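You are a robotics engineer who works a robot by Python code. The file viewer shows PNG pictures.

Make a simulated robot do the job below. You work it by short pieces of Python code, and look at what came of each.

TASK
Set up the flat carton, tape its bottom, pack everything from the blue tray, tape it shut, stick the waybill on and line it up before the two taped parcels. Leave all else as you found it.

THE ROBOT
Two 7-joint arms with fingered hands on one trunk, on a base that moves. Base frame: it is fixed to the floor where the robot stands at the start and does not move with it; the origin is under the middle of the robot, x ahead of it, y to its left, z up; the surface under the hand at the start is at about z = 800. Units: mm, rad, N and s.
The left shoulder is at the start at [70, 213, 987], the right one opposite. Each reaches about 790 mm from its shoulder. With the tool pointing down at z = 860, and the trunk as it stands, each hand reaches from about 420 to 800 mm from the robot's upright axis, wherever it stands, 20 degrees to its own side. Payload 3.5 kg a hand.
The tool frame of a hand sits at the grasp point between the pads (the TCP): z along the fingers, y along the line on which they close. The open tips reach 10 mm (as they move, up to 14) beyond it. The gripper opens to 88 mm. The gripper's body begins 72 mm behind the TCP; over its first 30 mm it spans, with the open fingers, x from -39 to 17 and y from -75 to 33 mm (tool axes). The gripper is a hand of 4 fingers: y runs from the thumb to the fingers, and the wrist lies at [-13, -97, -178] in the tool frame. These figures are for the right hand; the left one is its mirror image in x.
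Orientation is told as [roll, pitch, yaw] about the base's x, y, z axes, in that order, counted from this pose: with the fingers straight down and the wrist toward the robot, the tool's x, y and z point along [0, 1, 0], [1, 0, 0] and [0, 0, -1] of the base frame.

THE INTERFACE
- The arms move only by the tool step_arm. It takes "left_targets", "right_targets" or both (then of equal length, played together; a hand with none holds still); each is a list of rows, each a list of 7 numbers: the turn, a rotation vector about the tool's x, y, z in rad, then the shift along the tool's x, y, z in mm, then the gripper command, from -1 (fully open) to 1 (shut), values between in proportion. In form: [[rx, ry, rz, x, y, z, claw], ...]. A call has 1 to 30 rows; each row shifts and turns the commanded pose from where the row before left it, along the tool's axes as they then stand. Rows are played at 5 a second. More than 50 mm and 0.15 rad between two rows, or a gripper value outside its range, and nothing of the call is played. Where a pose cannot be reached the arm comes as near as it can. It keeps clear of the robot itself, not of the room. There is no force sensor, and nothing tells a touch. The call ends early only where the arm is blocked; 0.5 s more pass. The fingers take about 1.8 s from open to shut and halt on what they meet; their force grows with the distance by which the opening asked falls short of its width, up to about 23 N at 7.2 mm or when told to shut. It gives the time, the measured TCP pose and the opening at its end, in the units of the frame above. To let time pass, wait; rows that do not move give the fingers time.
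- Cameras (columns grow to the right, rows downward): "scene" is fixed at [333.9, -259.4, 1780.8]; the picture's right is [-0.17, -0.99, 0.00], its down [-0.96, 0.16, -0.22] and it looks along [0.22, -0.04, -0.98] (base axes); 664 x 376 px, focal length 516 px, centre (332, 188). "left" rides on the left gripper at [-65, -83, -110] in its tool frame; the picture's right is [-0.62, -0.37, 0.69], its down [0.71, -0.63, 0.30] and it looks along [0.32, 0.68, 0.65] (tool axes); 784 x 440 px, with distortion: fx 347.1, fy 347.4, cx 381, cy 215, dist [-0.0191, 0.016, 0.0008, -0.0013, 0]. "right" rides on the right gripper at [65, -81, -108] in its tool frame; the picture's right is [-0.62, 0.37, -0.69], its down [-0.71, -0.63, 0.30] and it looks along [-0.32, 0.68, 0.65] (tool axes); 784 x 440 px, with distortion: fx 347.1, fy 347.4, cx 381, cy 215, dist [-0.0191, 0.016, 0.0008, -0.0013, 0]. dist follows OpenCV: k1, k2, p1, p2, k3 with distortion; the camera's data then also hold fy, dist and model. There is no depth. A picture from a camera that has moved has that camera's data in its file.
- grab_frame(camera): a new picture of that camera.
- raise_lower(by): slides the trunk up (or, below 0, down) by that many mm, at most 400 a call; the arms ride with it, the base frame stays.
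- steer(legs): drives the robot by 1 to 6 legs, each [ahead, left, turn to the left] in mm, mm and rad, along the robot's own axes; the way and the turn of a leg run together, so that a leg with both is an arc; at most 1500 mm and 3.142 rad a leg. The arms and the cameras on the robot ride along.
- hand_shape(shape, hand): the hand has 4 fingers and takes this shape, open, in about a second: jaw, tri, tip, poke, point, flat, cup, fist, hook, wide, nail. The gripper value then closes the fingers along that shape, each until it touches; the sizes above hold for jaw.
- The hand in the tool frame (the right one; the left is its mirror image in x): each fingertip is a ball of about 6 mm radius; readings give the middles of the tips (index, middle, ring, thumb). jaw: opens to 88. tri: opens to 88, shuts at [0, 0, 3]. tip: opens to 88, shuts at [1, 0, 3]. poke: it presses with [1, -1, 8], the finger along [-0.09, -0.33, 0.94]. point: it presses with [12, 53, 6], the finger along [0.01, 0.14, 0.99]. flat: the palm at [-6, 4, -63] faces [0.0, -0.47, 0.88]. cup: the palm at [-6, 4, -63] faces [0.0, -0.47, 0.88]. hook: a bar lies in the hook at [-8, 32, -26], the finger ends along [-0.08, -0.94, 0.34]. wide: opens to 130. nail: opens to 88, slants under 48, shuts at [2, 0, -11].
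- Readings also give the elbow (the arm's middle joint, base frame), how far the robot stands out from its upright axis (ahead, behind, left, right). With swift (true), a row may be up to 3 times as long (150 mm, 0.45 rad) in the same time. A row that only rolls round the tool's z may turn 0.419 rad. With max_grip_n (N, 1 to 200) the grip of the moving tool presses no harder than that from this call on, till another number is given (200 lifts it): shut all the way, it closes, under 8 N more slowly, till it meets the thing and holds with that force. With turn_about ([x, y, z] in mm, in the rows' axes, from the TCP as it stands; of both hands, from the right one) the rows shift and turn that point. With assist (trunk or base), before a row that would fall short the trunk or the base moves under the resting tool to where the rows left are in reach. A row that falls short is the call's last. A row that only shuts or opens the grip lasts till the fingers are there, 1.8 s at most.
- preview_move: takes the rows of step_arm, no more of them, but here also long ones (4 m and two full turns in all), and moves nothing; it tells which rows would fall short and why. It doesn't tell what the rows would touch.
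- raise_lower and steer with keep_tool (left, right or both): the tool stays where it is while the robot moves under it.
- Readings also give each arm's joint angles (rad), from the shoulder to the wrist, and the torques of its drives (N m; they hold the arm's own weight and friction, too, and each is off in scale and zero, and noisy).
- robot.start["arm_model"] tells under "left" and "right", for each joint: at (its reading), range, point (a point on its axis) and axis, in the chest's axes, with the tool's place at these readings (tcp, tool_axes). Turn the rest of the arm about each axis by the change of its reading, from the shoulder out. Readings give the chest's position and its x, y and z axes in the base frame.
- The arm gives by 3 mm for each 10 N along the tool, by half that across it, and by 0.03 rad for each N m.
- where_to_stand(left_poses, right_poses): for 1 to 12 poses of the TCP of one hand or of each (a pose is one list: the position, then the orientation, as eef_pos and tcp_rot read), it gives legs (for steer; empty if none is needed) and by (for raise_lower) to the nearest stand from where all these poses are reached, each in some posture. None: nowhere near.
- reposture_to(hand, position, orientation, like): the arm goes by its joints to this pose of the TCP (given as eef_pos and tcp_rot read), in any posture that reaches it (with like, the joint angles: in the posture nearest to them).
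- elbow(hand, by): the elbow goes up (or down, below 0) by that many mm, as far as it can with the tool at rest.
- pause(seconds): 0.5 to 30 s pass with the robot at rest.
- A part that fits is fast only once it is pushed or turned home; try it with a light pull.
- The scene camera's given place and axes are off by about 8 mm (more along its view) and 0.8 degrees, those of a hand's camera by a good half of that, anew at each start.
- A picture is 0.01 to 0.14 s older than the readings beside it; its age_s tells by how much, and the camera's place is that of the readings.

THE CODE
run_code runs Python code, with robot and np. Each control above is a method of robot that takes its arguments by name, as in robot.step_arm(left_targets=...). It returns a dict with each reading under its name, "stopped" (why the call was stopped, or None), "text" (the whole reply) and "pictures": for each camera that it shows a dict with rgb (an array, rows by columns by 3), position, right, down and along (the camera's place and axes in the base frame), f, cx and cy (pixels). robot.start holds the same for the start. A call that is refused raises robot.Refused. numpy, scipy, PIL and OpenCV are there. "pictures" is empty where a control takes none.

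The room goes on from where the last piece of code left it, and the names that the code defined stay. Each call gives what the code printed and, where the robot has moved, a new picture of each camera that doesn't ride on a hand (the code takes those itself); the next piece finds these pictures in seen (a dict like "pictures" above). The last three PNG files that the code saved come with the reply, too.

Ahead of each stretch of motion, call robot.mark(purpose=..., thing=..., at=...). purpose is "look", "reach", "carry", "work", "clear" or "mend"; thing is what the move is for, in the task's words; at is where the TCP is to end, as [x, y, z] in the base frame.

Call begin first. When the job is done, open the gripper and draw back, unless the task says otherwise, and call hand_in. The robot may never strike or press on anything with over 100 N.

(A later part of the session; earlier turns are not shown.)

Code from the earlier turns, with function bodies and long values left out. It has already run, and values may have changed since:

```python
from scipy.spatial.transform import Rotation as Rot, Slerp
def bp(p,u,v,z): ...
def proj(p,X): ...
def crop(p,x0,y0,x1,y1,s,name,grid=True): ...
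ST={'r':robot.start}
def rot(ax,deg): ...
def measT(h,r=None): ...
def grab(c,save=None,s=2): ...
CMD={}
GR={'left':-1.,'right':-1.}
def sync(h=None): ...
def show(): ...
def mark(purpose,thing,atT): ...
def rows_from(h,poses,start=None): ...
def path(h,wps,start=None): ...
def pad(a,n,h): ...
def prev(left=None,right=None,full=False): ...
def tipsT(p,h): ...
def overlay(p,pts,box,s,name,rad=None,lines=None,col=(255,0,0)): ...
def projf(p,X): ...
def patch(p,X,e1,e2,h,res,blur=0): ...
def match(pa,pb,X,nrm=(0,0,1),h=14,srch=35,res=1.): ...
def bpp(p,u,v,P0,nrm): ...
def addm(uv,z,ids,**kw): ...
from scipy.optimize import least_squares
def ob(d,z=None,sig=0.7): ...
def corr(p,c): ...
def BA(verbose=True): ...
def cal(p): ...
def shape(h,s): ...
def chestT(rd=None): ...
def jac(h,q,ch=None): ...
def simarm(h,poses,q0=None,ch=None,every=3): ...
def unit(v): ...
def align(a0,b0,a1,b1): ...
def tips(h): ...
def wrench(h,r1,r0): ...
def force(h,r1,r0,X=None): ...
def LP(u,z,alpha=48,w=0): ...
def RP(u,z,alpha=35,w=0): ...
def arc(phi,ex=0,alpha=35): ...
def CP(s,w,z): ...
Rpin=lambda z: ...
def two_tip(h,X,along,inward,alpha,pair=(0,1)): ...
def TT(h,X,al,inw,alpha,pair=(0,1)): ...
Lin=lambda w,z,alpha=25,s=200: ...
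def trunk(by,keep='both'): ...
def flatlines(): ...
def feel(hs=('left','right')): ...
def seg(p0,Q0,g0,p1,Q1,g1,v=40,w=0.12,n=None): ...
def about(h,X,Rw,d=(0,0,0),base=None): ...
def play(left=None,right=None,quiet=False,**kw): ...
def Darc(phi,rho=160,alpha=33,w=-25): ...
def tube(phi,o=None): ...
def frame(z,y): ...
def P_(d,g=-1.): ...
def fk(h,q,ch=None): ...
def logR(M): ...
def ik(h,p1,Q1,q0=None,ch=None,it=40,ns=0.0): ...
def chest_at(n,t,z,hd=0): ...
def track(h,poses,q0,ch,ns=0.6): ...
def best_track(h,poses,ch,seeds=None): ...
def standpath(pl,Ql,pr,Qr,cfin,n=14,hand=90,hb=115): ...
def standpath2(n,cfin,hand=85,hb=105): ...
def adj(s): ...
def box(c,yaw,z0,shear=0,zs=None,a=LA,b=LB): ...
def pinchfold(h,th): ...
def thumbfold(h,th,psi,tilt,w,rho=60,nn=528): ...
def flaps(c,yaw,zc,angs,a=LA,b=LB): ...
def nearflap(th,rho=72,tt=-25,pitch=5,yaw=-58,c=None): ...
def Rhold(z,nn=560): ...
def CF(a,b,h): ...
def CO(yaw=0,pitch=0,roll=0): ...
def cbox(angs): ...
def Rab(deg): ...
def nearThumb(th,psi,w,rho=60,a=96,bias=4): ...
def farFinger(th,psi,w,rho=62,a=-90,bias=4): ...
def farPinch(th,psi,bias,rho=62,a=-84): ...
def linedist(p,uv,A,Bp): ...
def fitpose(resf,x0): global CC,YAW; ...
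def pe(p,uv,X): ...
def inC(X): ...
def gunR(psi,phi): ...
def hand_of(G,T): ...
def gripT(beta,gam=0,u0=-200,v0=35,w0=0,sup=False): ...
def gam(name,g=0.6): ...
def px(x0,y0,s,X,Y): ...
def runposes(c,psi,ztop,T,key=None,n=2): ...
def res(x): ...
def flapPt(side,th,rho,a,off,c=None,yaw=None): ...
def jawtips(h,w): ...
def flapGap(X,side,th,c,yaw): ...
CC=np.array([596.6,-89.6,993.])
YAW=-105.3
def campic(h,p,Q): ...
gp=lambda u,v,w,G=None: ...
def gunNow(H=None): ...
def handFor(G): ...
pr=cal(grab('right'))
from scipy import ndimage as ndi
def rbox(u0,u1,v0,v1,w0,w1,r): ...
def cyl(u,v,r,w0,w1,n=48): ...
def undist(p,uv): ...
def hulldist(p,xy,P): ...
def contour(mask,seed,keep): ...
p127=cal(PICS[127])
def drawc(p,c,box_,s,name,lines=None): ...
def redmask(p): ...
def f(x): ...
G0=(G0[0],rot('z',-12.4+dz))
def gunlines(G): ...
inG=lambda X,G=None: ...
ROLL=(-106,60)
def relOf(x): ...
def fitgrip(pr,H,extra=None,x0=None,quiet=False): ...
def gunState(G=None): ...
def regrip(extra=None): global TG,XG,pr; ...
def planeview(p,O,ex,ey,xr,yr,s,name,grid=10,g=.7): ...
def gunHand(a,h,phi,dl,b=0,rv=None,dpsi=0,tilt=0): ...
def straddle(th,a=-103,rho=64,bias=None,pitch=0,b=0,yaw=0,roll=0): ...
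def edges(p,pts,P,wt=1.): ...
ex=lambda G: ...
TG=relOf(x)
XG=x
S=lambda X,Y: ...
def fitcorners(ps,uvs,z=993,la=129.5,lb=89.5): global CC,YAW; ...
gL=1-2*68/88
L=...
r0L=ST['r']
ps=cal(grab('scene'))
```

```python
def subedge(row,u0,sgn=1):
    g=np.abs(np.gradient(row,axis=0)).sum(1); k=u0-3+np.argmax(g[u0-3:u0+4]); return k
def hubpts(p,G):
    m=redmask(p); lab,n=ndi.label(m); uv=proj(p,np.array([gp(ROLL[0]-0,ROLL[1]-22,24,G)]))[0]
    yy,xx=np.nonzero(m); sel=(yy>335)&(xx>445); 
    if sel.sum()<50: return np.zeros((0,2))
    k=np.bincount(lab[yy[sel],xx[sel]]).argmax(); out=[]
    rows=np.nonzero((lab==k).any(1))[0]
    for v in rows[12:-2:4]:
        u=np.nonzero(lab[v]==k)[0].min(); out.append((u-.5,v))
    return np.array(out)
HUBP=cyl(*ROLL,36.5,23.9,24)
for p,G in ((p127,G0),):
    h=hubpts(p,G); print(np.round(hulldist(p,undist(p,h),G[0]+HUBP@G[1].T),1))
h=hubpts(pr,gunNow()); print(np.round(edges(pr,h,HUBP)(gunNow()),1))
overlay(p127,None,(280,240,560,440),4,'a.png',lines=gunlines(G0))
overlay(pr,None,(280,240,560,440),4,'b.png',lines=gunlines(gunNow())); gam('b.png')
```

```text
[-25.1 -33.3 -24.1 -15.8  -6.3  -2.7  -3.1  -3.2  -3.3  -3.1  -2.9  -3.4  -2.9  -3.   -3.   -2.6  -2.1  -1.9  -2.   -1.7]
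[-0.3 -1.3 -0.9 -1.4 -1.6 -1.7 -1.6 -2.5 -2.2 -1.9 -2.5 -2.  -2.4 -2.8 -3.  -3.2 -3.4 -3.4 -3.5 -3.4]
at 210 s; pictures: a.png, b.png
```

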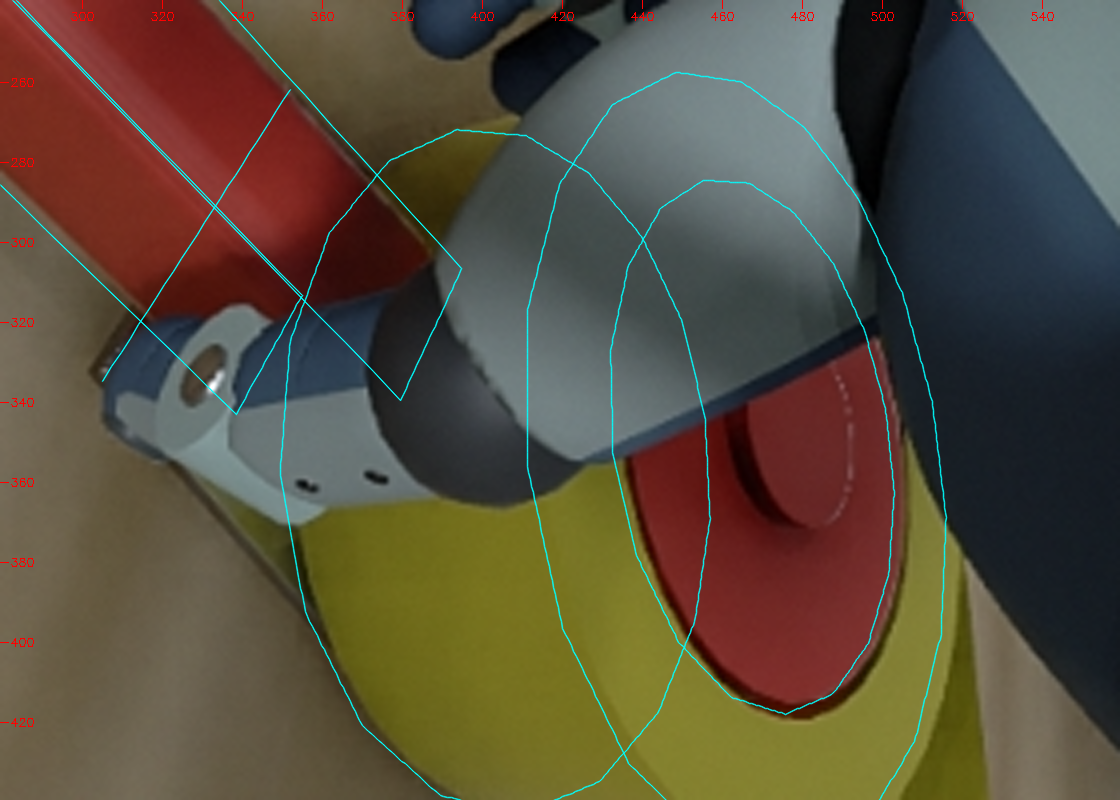

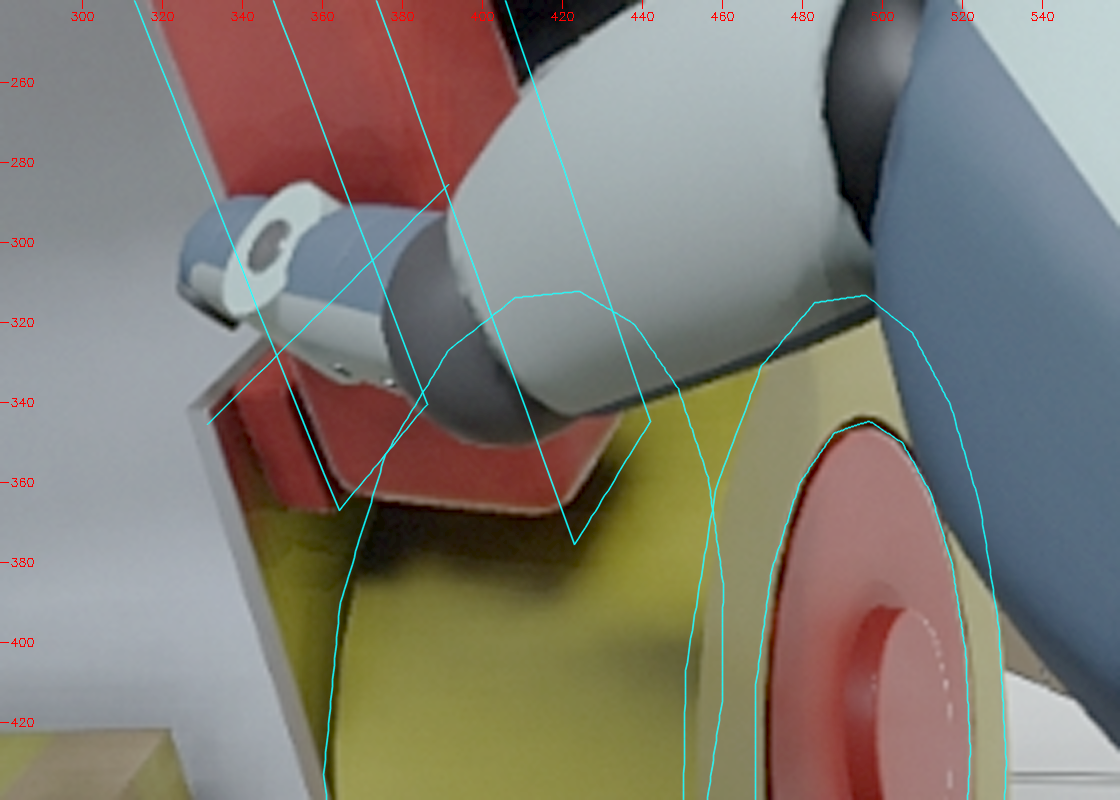

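```python
HUBP=cyl(*ROLL,36.5,25.9,26)
def regrip(extra=None,quiet=False):
    global TG,pr,XG
    pr=cal(grab('right')); H=measT('right'); h=hubpts(pr,gunNow()); eh=edges(pr,h,HUBP) if len(h)>3 else (lambda G:np.zeros(1))
    XG=fitgrip(pr,H,lambda G:[eh(G)]+(extra(G) if extra else []),x0=XG,quiet=True); TG=relOf(XG); o,psi,phi,tilt=gunState()
    print('grip',XG,'| roller abh',inC(o),'psi %.1f phi %.1f tilt %.1f'%(psi,phi,tilt),'hub res %.1f'%np.abs(eh(gunNow())).mean())
regrip()
AX=lambda a=0,b=0,h=0:CF(a,b,h)-CC
def turnHand(deg,d=(0,0,0),base=None):
    """raise the hand's elevation about the grasp point (nose-down moment -> pressing), and shift by d (a,b,h)"""
    p,Q=base or CMD['right']; ax=AX(0,1,0); Rw=Rot.from_rotvec(-np.radians(deg)*ax).as_matrix()
    return dict(p=p+AX(*d),R=Rw@Q)
w1=turnHand(0,(-14,-9,-6)); w2=turnHand(18,(-5,0,0),(w1['p'],w1['R']))
print(gunState(gunNow((w2['p'],w2['R']))))
R=path('right',[dict(**w1,n=3),dict(**w2,n=4)])
r=prev(None,R)
```

```text
grip [ -2.   10.5 -17.6   6.   -0.1  -2.8] | roller abh [163.8   1.7 -42.2] psi -14.5 phi 80.4 tilt -4.1 hub res 0.2
(array([678.7, -94.6, 953.4]), np.float64(-15.645981279433629), np.float64(98.55512043331385), np.float64(-4.114603121112158))
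every row is in reach
right fingertips at the last pose, as now bent (base frame): [[669.0, -359.0, 1160.0], [668.0, -361.0, 1146.0], [662.0, -364.0, 1132.0], [644.0, -343.0, 1150.0]]
at 210 s; pictures: scene
```

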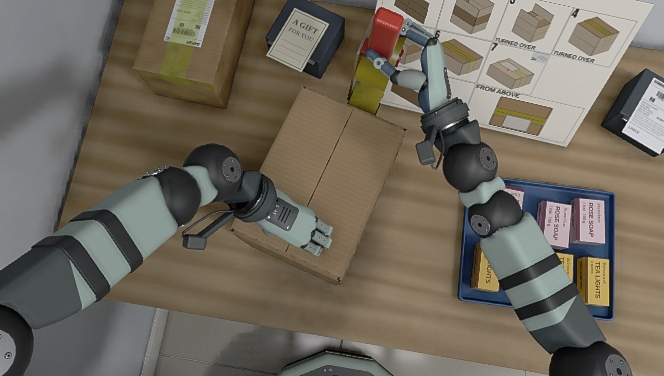

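```python
mark('work','press the tape end onto the far wall',w2['p'])
play(None,R[:3],quiet=True); r0=ST['r']; play(None,R[3:])
XG[2]+=15; TG=relOf(XG); regrip(); print(ST['r']['right_fingertips']); print('F',force('right',ST['r'],r0,gunNow()[0])@rot('z',YAW+90))
ps=cal(grab('scene')); crop(ps,300,0,480,160,6,'s.png'); overlay(pr,None,(100,0,700,440),2,'r.png',lines=gunlines(gunNow()))
```

```text
left [ 501.7  -54.3 1003.7] rpy [   0.2   -0.3 -105.5] w 69.8 jaw elb [ 326.9  149.3 1357.5]  err [ 1.4 -3.   9.7] [-0.3 -0.1 -0.1]
right [ 735.5 -122.2 1153.6] rpy [ 83.8 -11.1 -16.4] w 11.2 jaw elb [ 371.9 -462.8 1115.8]  err [-0.3 -1.8  0.7] [-0.2 -0.6  0.2]
t 213.1 base [27.277, -195.518, -0.002] chest z 1214.0 stopped None
grip [-0.4 11.1  0.7  5.7 -1.  -2.3] | roller abh [145.3  -5.2 -48.4] psi -15.4 phi 79.6 tilt -4.5 hub res 0.3
[[8.7, 11.0, 3.0], [-11.4, 11.9, 3.4], [-23.5, 10.7, 0.1], [-3.0, -17.3, 3.4]]
F [-1.5 -0.6  0.9]
at 213 s; pictures: scene, s.png, r.png
```

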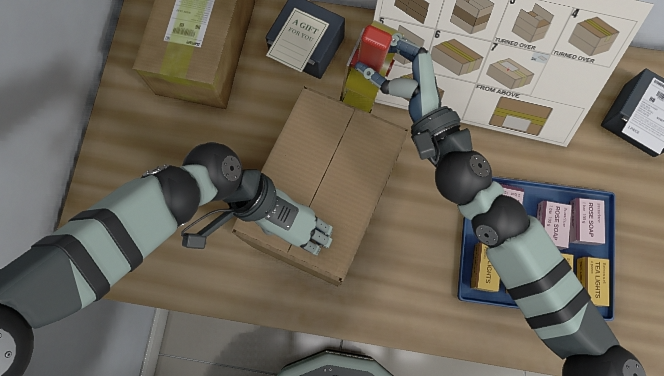

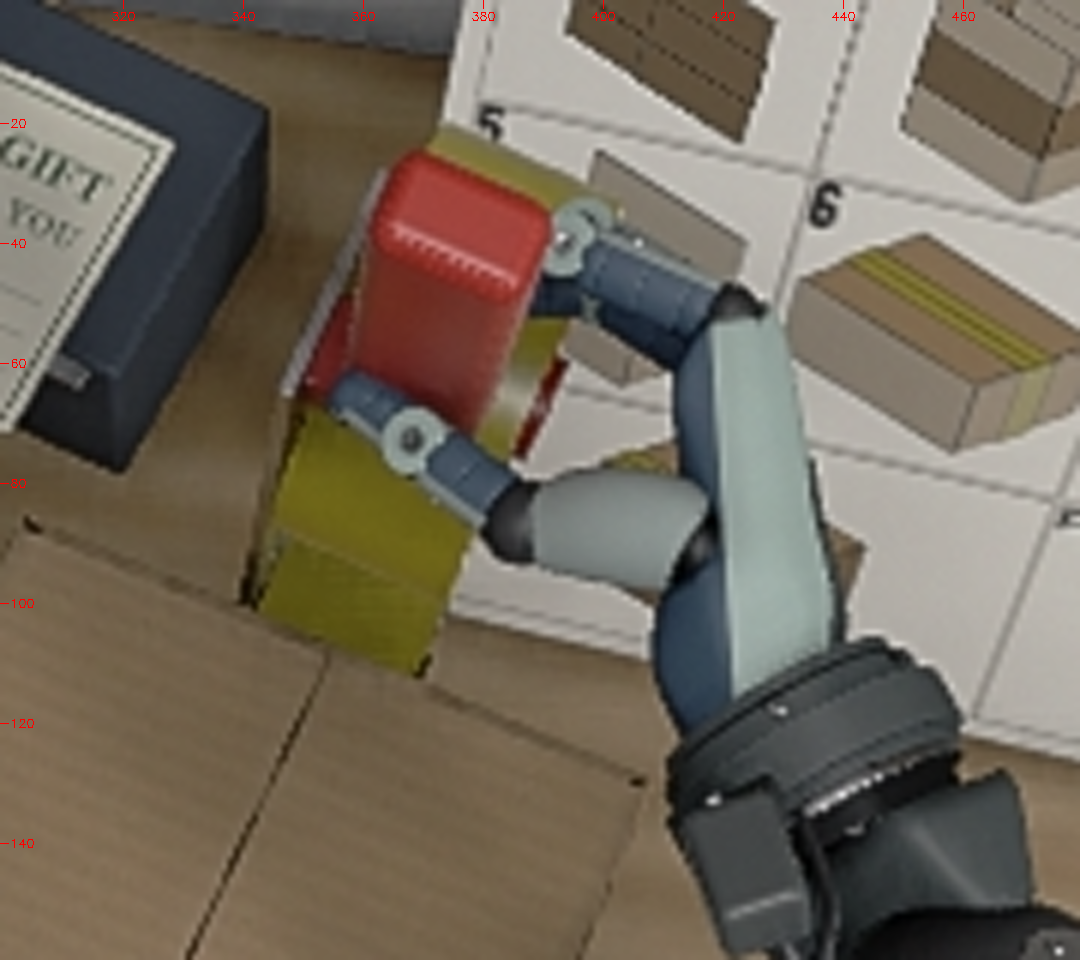

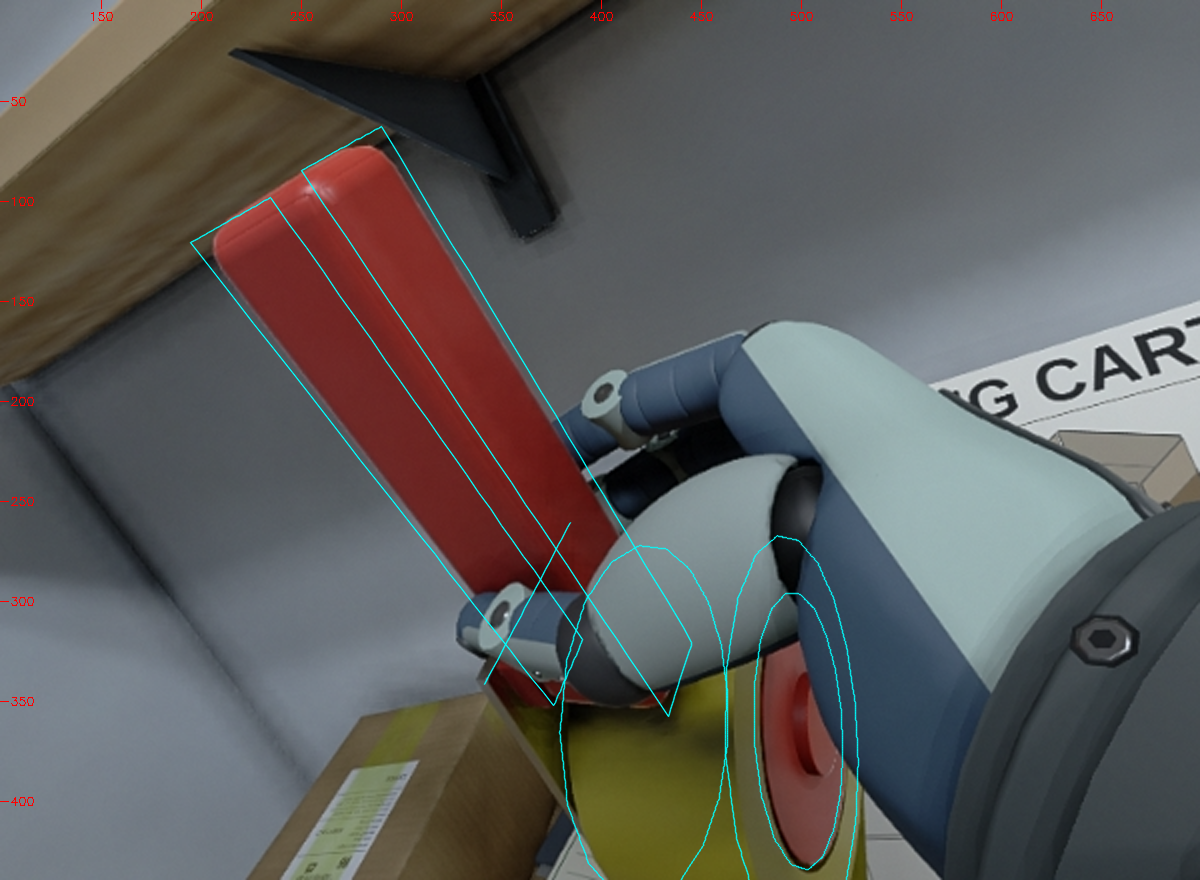

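```python
w3=turnHand(15,(0,0,0))
R=path('right',[dict(**w3,n=3)])
play(None,R,quiet=True); XG[2]+=14; TG=relOf(XG); regrip(); print(ST['r']['right_fingertips']); print('F',force('right',ST['r'],r0,gunNow()[0])@rot('z',YAW+90))
r1=ST['r']
w4=turnHand(0,(0,0,30)); mark('work','lay tape up the far wall',w4['p'])
play(None,path('right',[dict(**w4,n=4)])); regrip(); print(ST['r']['right_fingertips']); print('F',force('right',ST['r'],r0,gunNow()[0])@rot('z',YAW+90))
ps=cal(grab('scene')); crop(ps,300,0,480,160,6,'s.png'); overlay(pr,None,(100,0,700,440),2,'r.png',lines=gunlines(gunNow()))
```

```text
grip [ 1.  12.7 15.3  7.6  1.1 -2.2] | roller abh [145.4  -9.3 -49.4] psi -16.7 phi 79.7 tilt -5.9 hub res 0.5
[[5.9, 8.7, 3.7], [-10.9, 14.6, 3.3], [-23.9, 15.8, 0.2], [-6.9, -16.6, 2.1]]
F [-3.2  0.2 -0.1]
left [ 501.9  -54.4 1003.6] rpy [   0.3   -0.3 -105.6] w 66.9 jaw elb [ 324.9  150.5 1356.2]  err [ 1.6 -3.1  9.6] [-0.4 -0.3 -0.2]
right [ 737.3 -121.5 1182.6] rpy [ 83.4   3.6 -16.6] w 10.7 jaw elb [ 380.1 -463.8 1144.4]  err [ 1.6 -1.1 -0.3] [-0.3 -0.9 -0.1]
t 215.4 base [27.277, -195.518, -0.002] chest z 1212.9 stopped None
grip [ 1.3 12.6 14.8  8.3  3.3 -1.8] | roller abh [146.9 -10.  -21.6] psi -17.0 phi 80.2 tilt -5.9 hub res 0.5
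[[5.1, 10.3, 2.5], [-10.9, 14.6, 3.3], [-25.8, 17.3, 0.1], [-3.9, -17.2, 2.9]]
F [-3.4 -0.2  0.3]
at 215 s; pictures: scene, s.png, r.png
```

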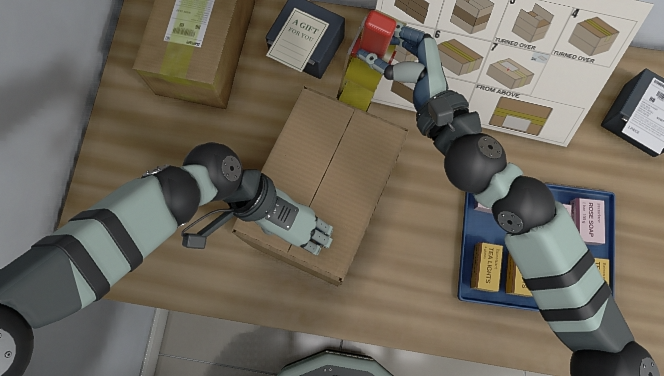

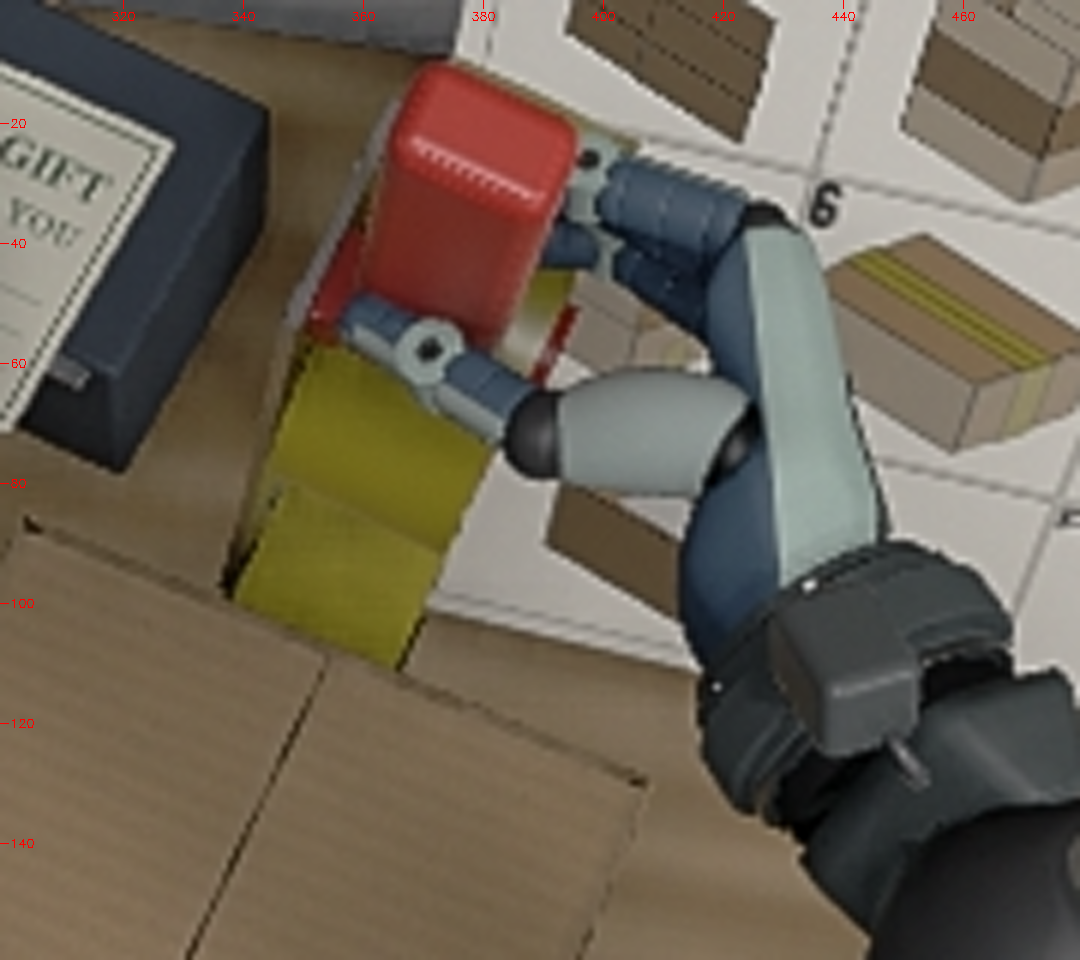

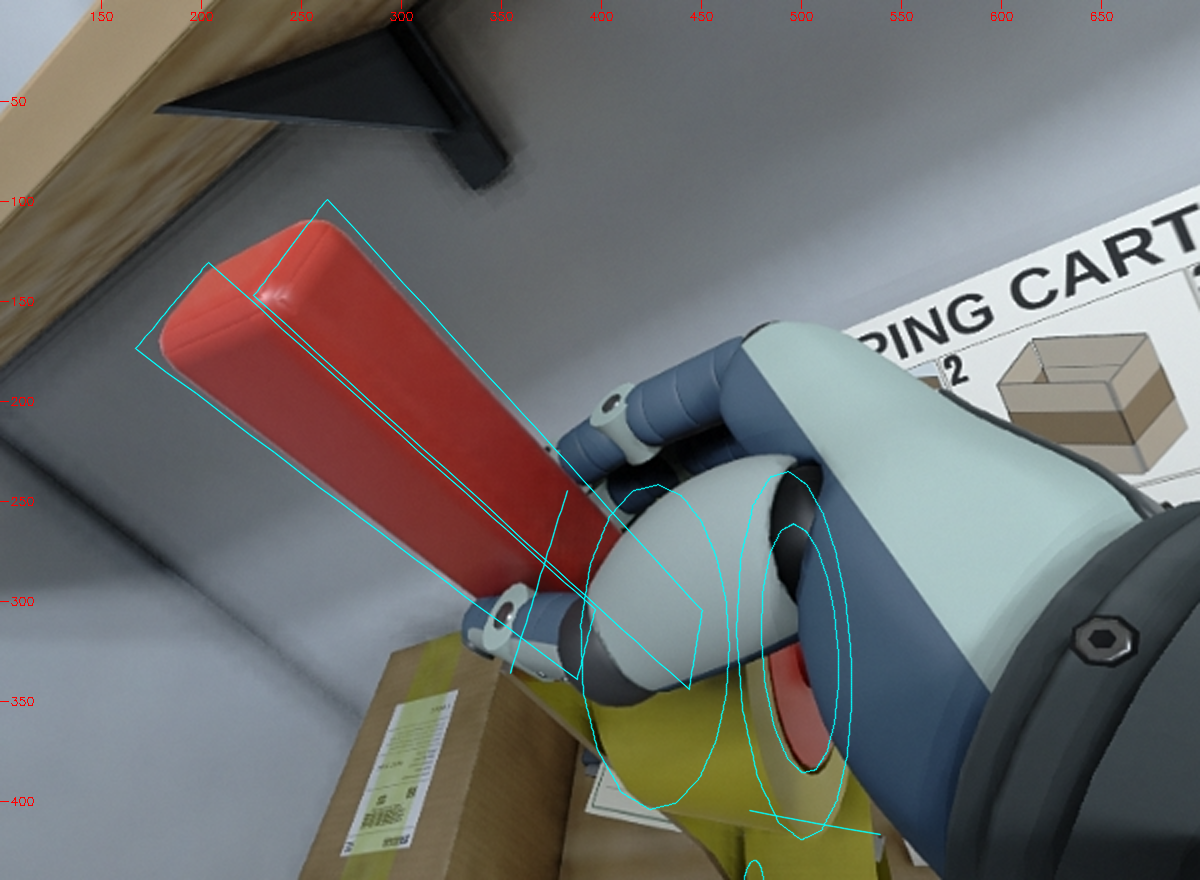

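```python
S3=lambda X,Y:px(300,0,6,X,Y)
print([inC(bp(ps,*S3(*q),975)) for q in ((235,595),(400,668))], inC(bp(ps,*S3(330,655),993.5)))
BB=-5
key=[(146,-4,80,8,5.5),(143,6,77,0,4.5),(136,11,70,-4,3),(124,11,61,-5,1.5),(100,11,54,-4,0)]
R=path('right',[dict(**gunHand(a,h,phi,dl,b=BB,tilt=tl),v=12,w=.08) for a,h,phi,dl,tl in key])
print(len(R)); r=prev(None,R)
if 'every row is in reach' in r:
    mark('work','lay tape over the far edge onto the bottom seam',R[-1][0])
    play(None,R); XG[2]=-4; TG=relOf(XG); regrip(); print(ST['r']['right_fingertips'])
    ps=cal(grab('scene')); crop(ps,280,20,460,180,6,'s.png'); overlay(pr,None,(100,0,700,440),2,'r.png',lines=gunlines(gunNow()))
```

```text
[array([140.7, -31.5, -18. ]), array([139.7,  18.6, -18. ])] [128.1   2.    0.5]
17
every row is in reach
right fingertips at the last pose, as now bent (base frame): [[554.0, -261.0, 1200.0], [564.0, -271.0, 1191.0], [569.0, -283.0, 1184.0], [541.0, -256.0, 1176.0]]
left [ 501.5  -53.9 1003.1] rpy [   0.6   -0.3 -105.4] w 66.8 jaw elb [ 326.2  145.3 1354.6]  err [ 1.3 -2.6  9.1] [-0.4 -0.5  0. ]
right [ 599.7  -73.6 1205.8] rpy [ 77.6 -41.2 -13.5] w 13.6 jaw elb [ 360.5 -487.2 1105.6]  err [-4.4 -5.8 15.3] [ 1.3 -0.3  0.2]
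t 219.2 base [27.277, -195.518, -0.002] chest z 1214.5 stopped None
grip [ -4.   11.2 -32.5  -0.9   2.2  -4.1] | roller abh [-6.3  0.9 11.4] psi -13.8 phi 82.9 tilt 0.9 hub res 0.3
[[6.4, 19.1, 4.7], [-8.2, 11.0, 1.5], [-23.0, 5.1, -2.0], [12.5, -10.9, 0.3]]
at 219 s; pictures: scene, s.png, r.png
```

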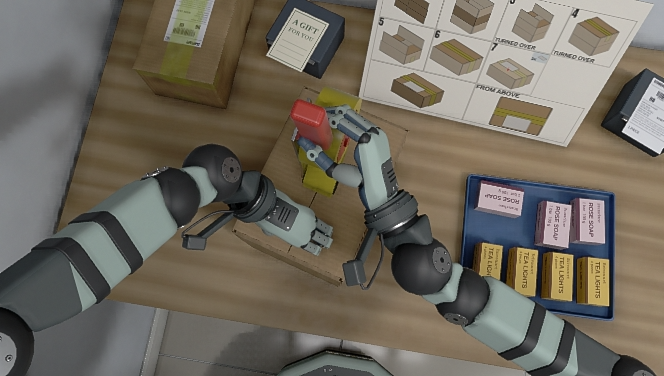

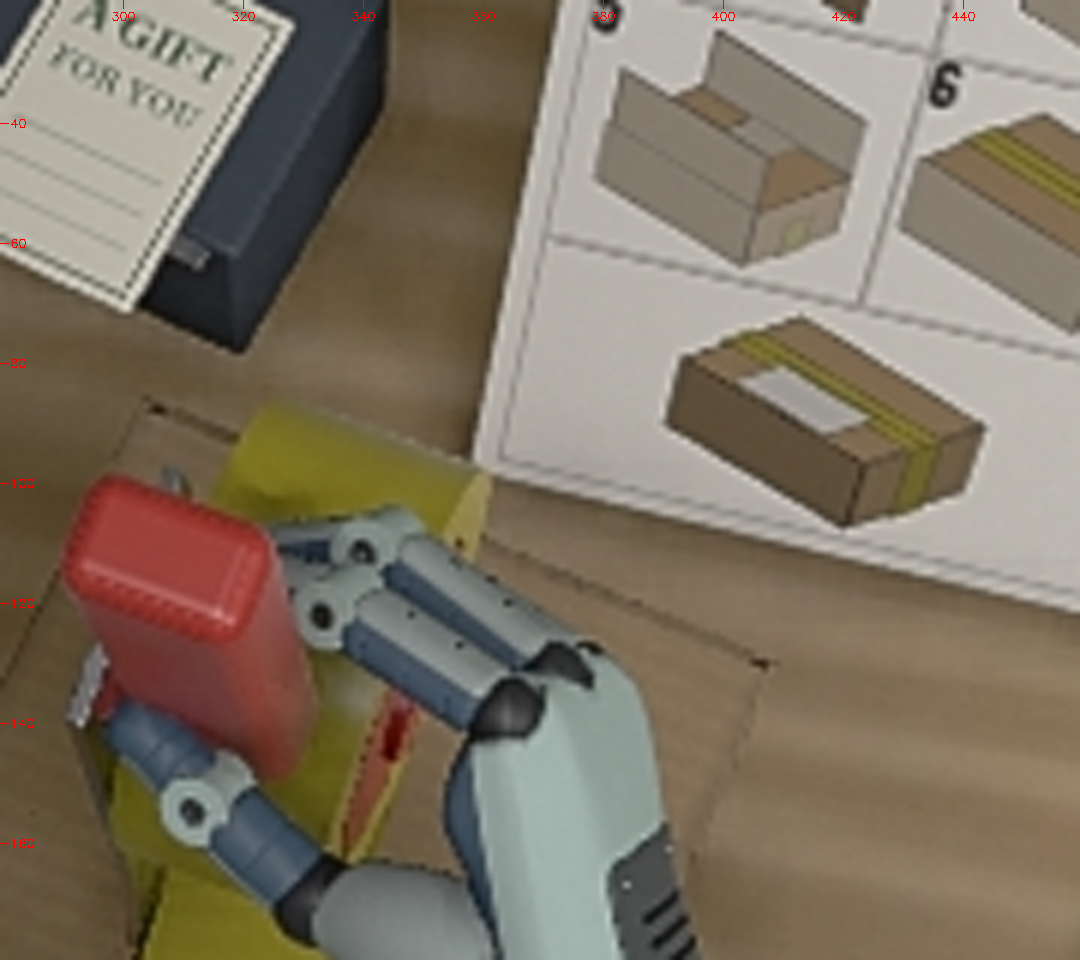

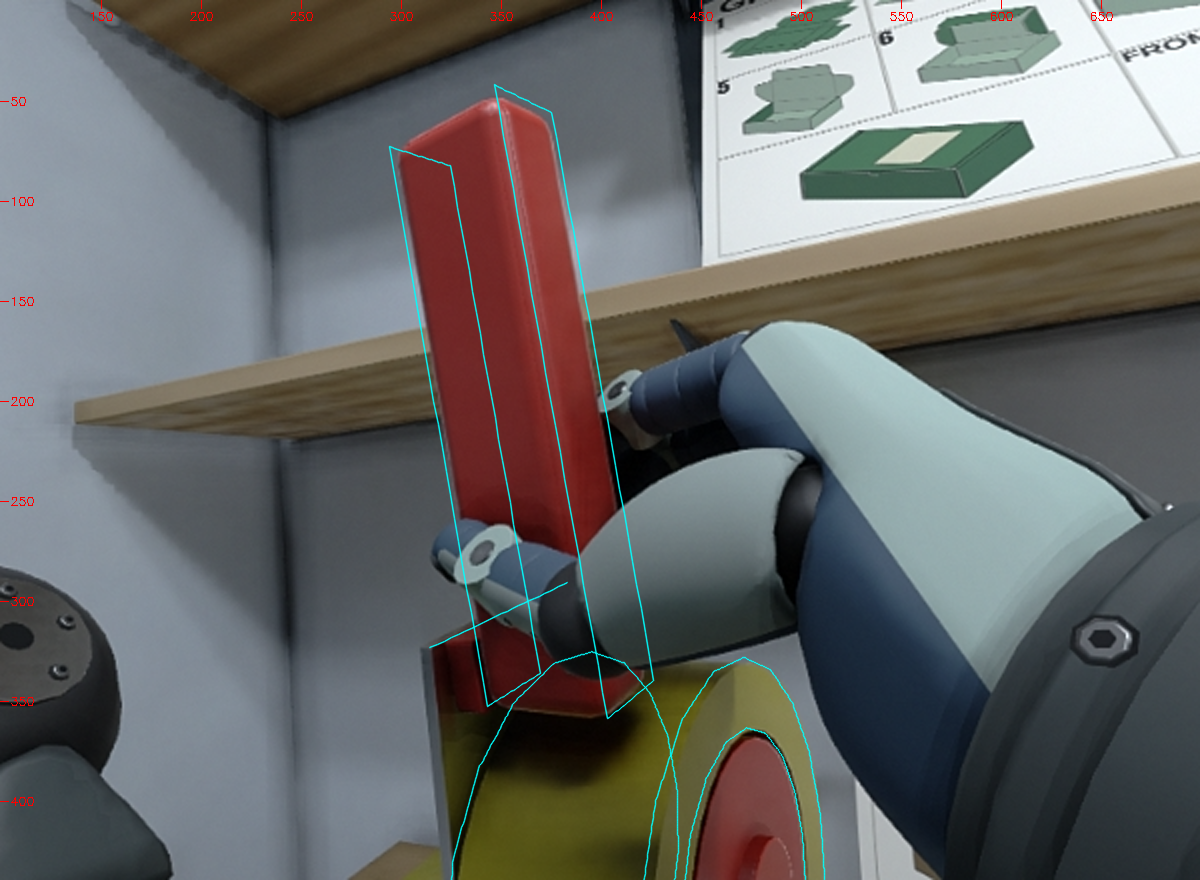

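```python
pl=cal(grab('left','l.png')); crop(ps,230,70,420,290,5,'s.png'); gam('s.png',.8); overlay(pr,None,(200,330,560,440),4,'r.png',lines=[[CF(131,-90,0),CF(131,90,0)],[CF(131,0,0),CF(0,0,0)]])
```

```text
at 219 s; pictures: l.png, s.png, r.png
```

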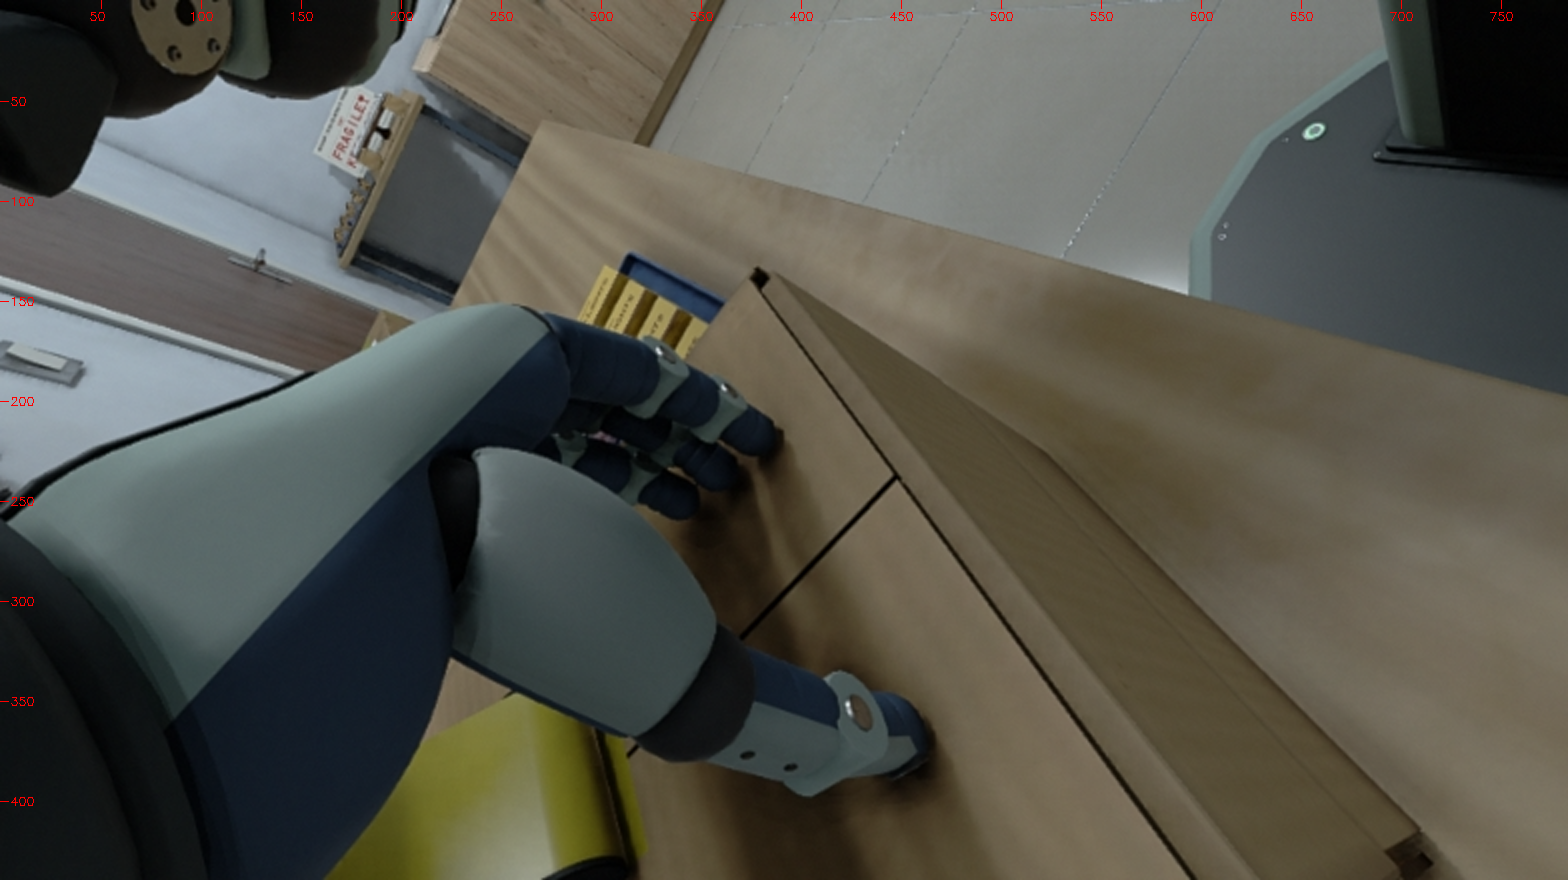

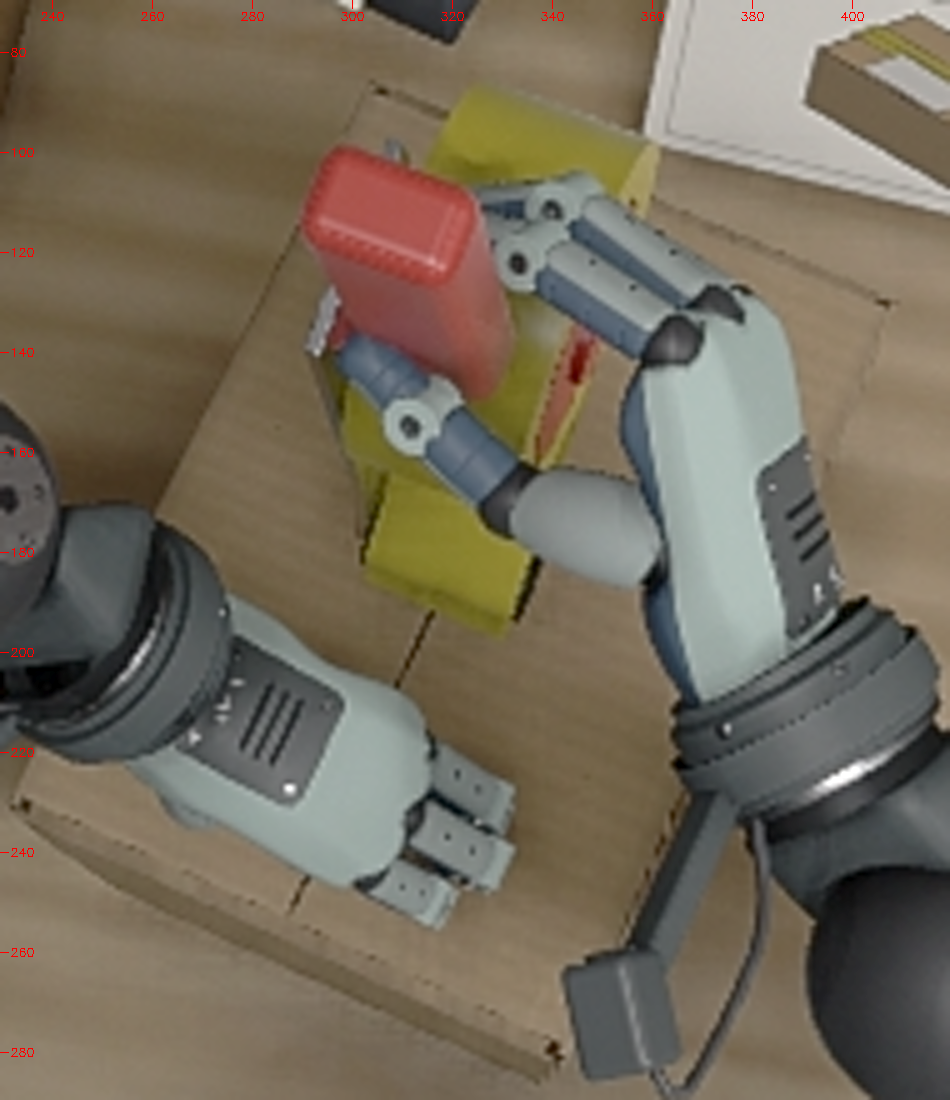

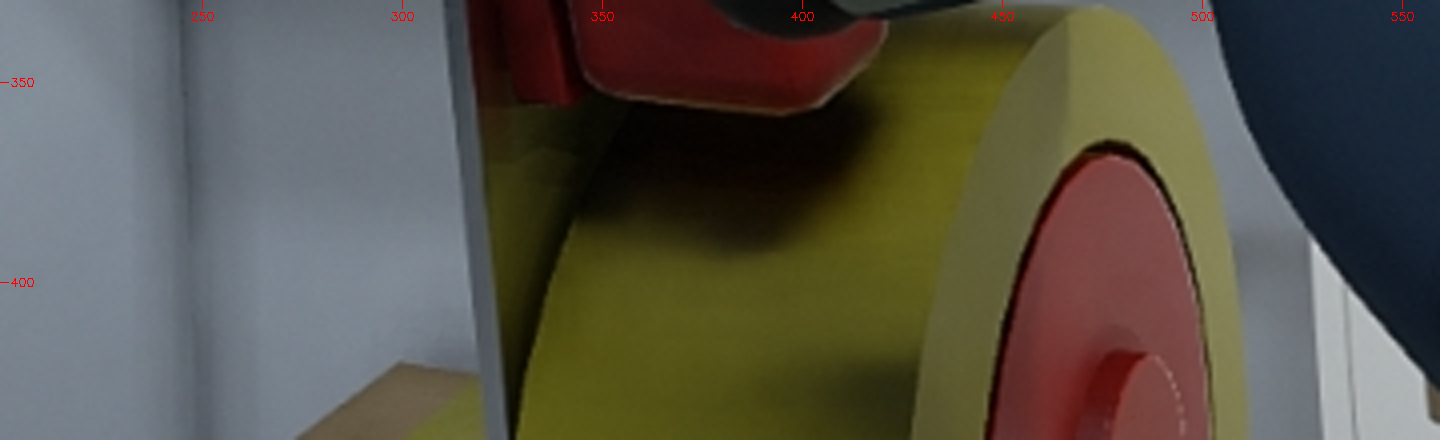

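```python
sync('right'); GR['right']=1
key=[(-10,11,80,-27),(-14,11,74,-20),(-18,10,67,-11)]
XG[3]=2; XG[0]=-1; XG[4]=0
R=path('right',[dict(**gunHand(a,h,phi,dl,b=-2,tilt=0),n=3) for a,h,phi,dl in key])
for x in R[2::3]: print(inC(x[0]))
r=prev(None,R)
if 'every row is in reach' in r:
    mark('work','lay tape along the bottom seam',R[-1][0])
    play(None,R); XG[2]=-11; TG=relOf(XG); regrip(); print(ST['r']['right_fingertips'])
    ps=cal(grab('scene')); crop(ps,230,70,420,290,5,'s.png'); gam('s.png',.8); pl=cal(grab('left','l.png'))
```

```text
[-14.1  -5.1 216.4]
[-39.   -5.1 215.2]
[-66.8  -5.1 210. ]
every row is in reach
right fingertips at the last pose, as now bent (base frame): [[507.0, -227.0, 1203.0], [505.0, -233.0, 1188.0], [503.0, -240.0, 1172.0], [483.0, -214.0, 1191.0]]
left [ 501.6  -53.9 1003.1] rpy [   0.6   -0.3 -105.4] w 67.3 jaw elb [ 326.8  147.8 1353.6]  err [ 1.4 -2.6  9.1] [-0.4 -0.5  0. ]
right [ 536.4  -52.4 1198.1] rpy [ 78.3 -36.4 -14.4] w 13.2 jaw elb [ 357.4 -474.  1084.1]  err [ 0.4  3.8 -4.9] [-0.6 -0.8  0.2]
t 221.5 base [27.277, -195.518, -0.002] chest z 1212.9 stopped None
grip [-2.  10.2 -9.  -0.5  3.  -2.7] | roller abh [-8.1  0.4 11.8] psi -14.6 phi 64.2 tilt 1.8 hub res 0.3
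[[7.0, 15.2, 4.1], [-9.7, 12.7, 2.1], [-23.6, 10.9, -0.1], [8.2, -13.3, 2.0]]
at 221 s; pictures: scene, s.png, l.png
```

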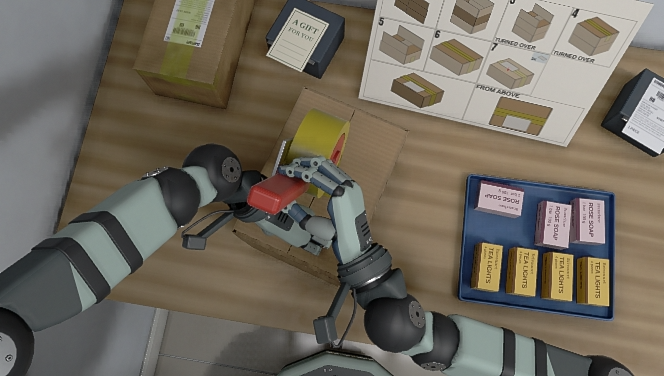

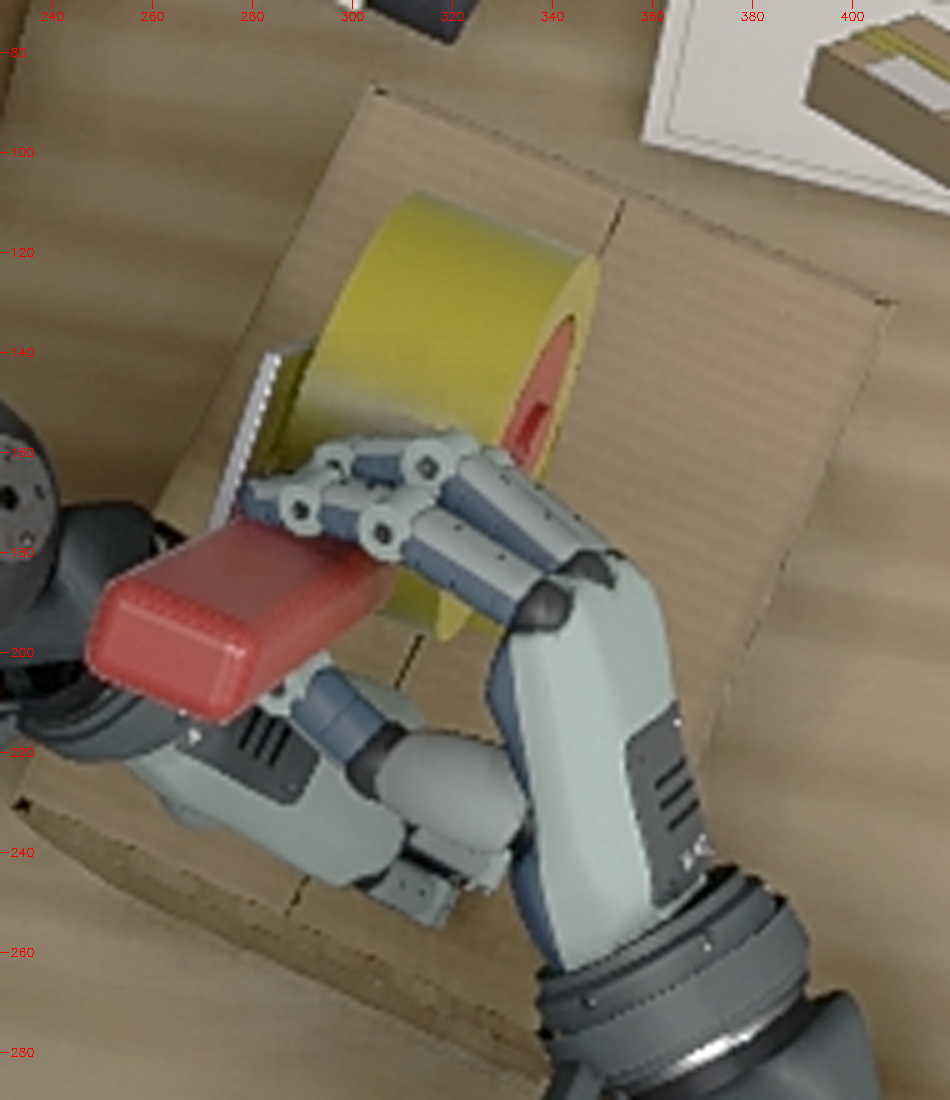

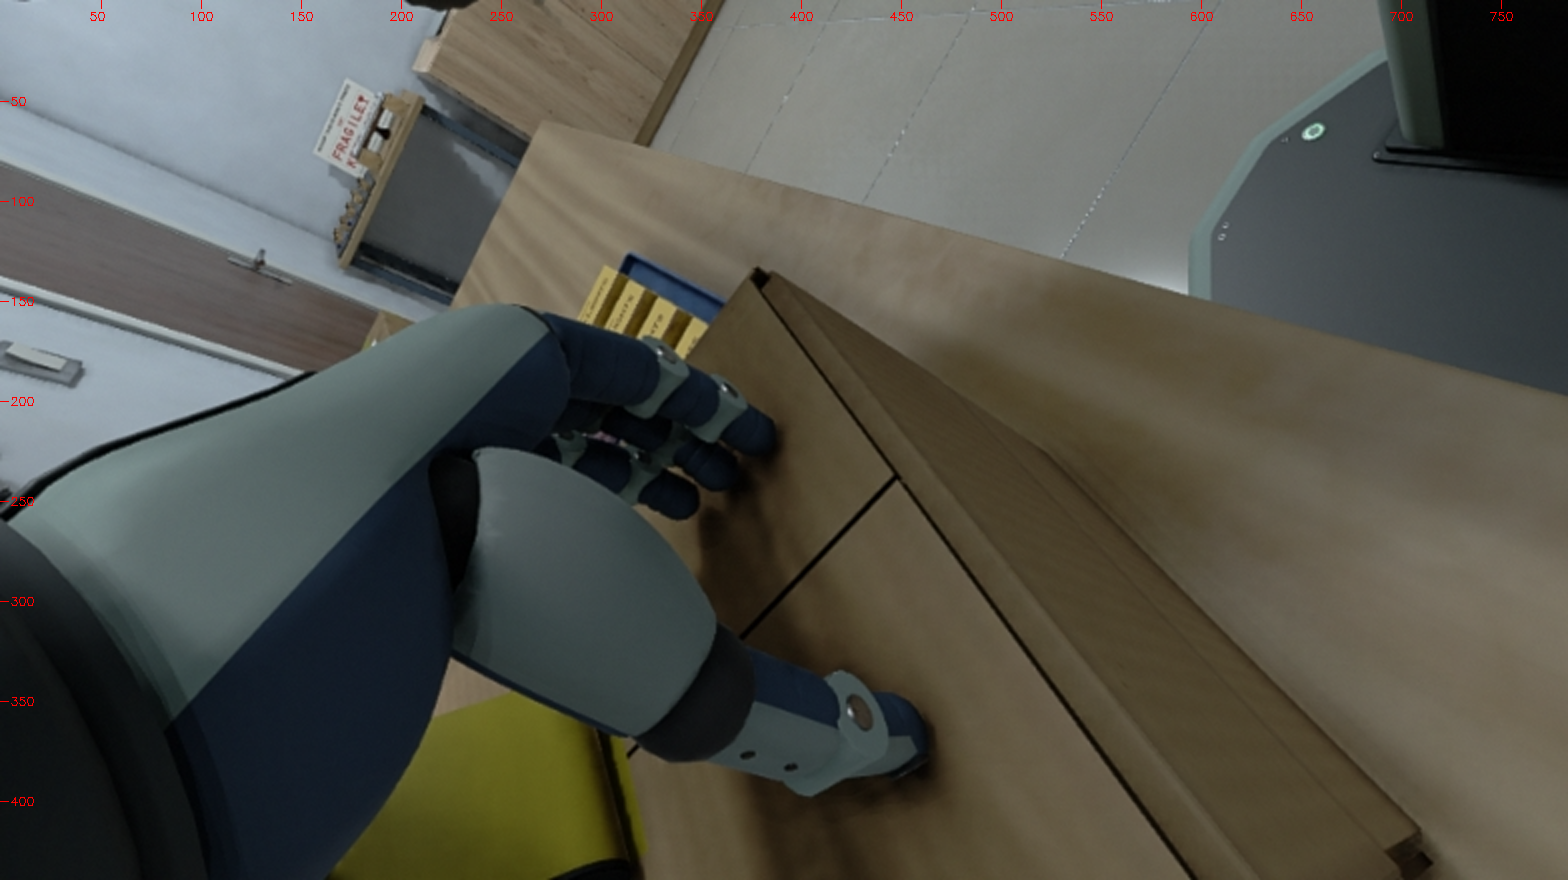

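```python
mark('clear','long bottom flaps (tape takes over)',CF(-103,0,24))
play(path('left',[dict(p=CF(-103,2,22),n=4)])); print(inC(tips('left')))
regrip(); pl=cal(grab('left','l.png'))
```

```text
left [ 499.6  -53.  1014.4] rpy [  -0.1   -0.1 -105.3] w 69.6 jaw elb [ 324.9  148.6 1363.8]  err [ 0.4  0.5 -0.6] [-0.   0.1  0.1]
right [ 538.4  -51.1 1195.1] rpy [ 77.8 -36.4 -14.1] w 12.7 jaw elb [ 356.1 -472.7 1086.6]  err [ 2.4  5.1 -7.9] [-0.9 -0.7  0.2]
t 222.7 base [27.277, -195.518, -0.002] chest z 1212.7 stopped None
[[-107.7   42.2   18.9]
 [ -92.1   41.    18.4]
 [ -79.7   42.1   20.7]
 [-103.5  -39.3   18.7]]
grip [-1.  11.6 -5.3  1.3  2.4 -2.4] | roller abh [ 6.6 -5.  11.1] psi -14.4 phi 60.4 tilt 0.6 hub res 0.3
at 223 s; pictures: scene, l.png
```

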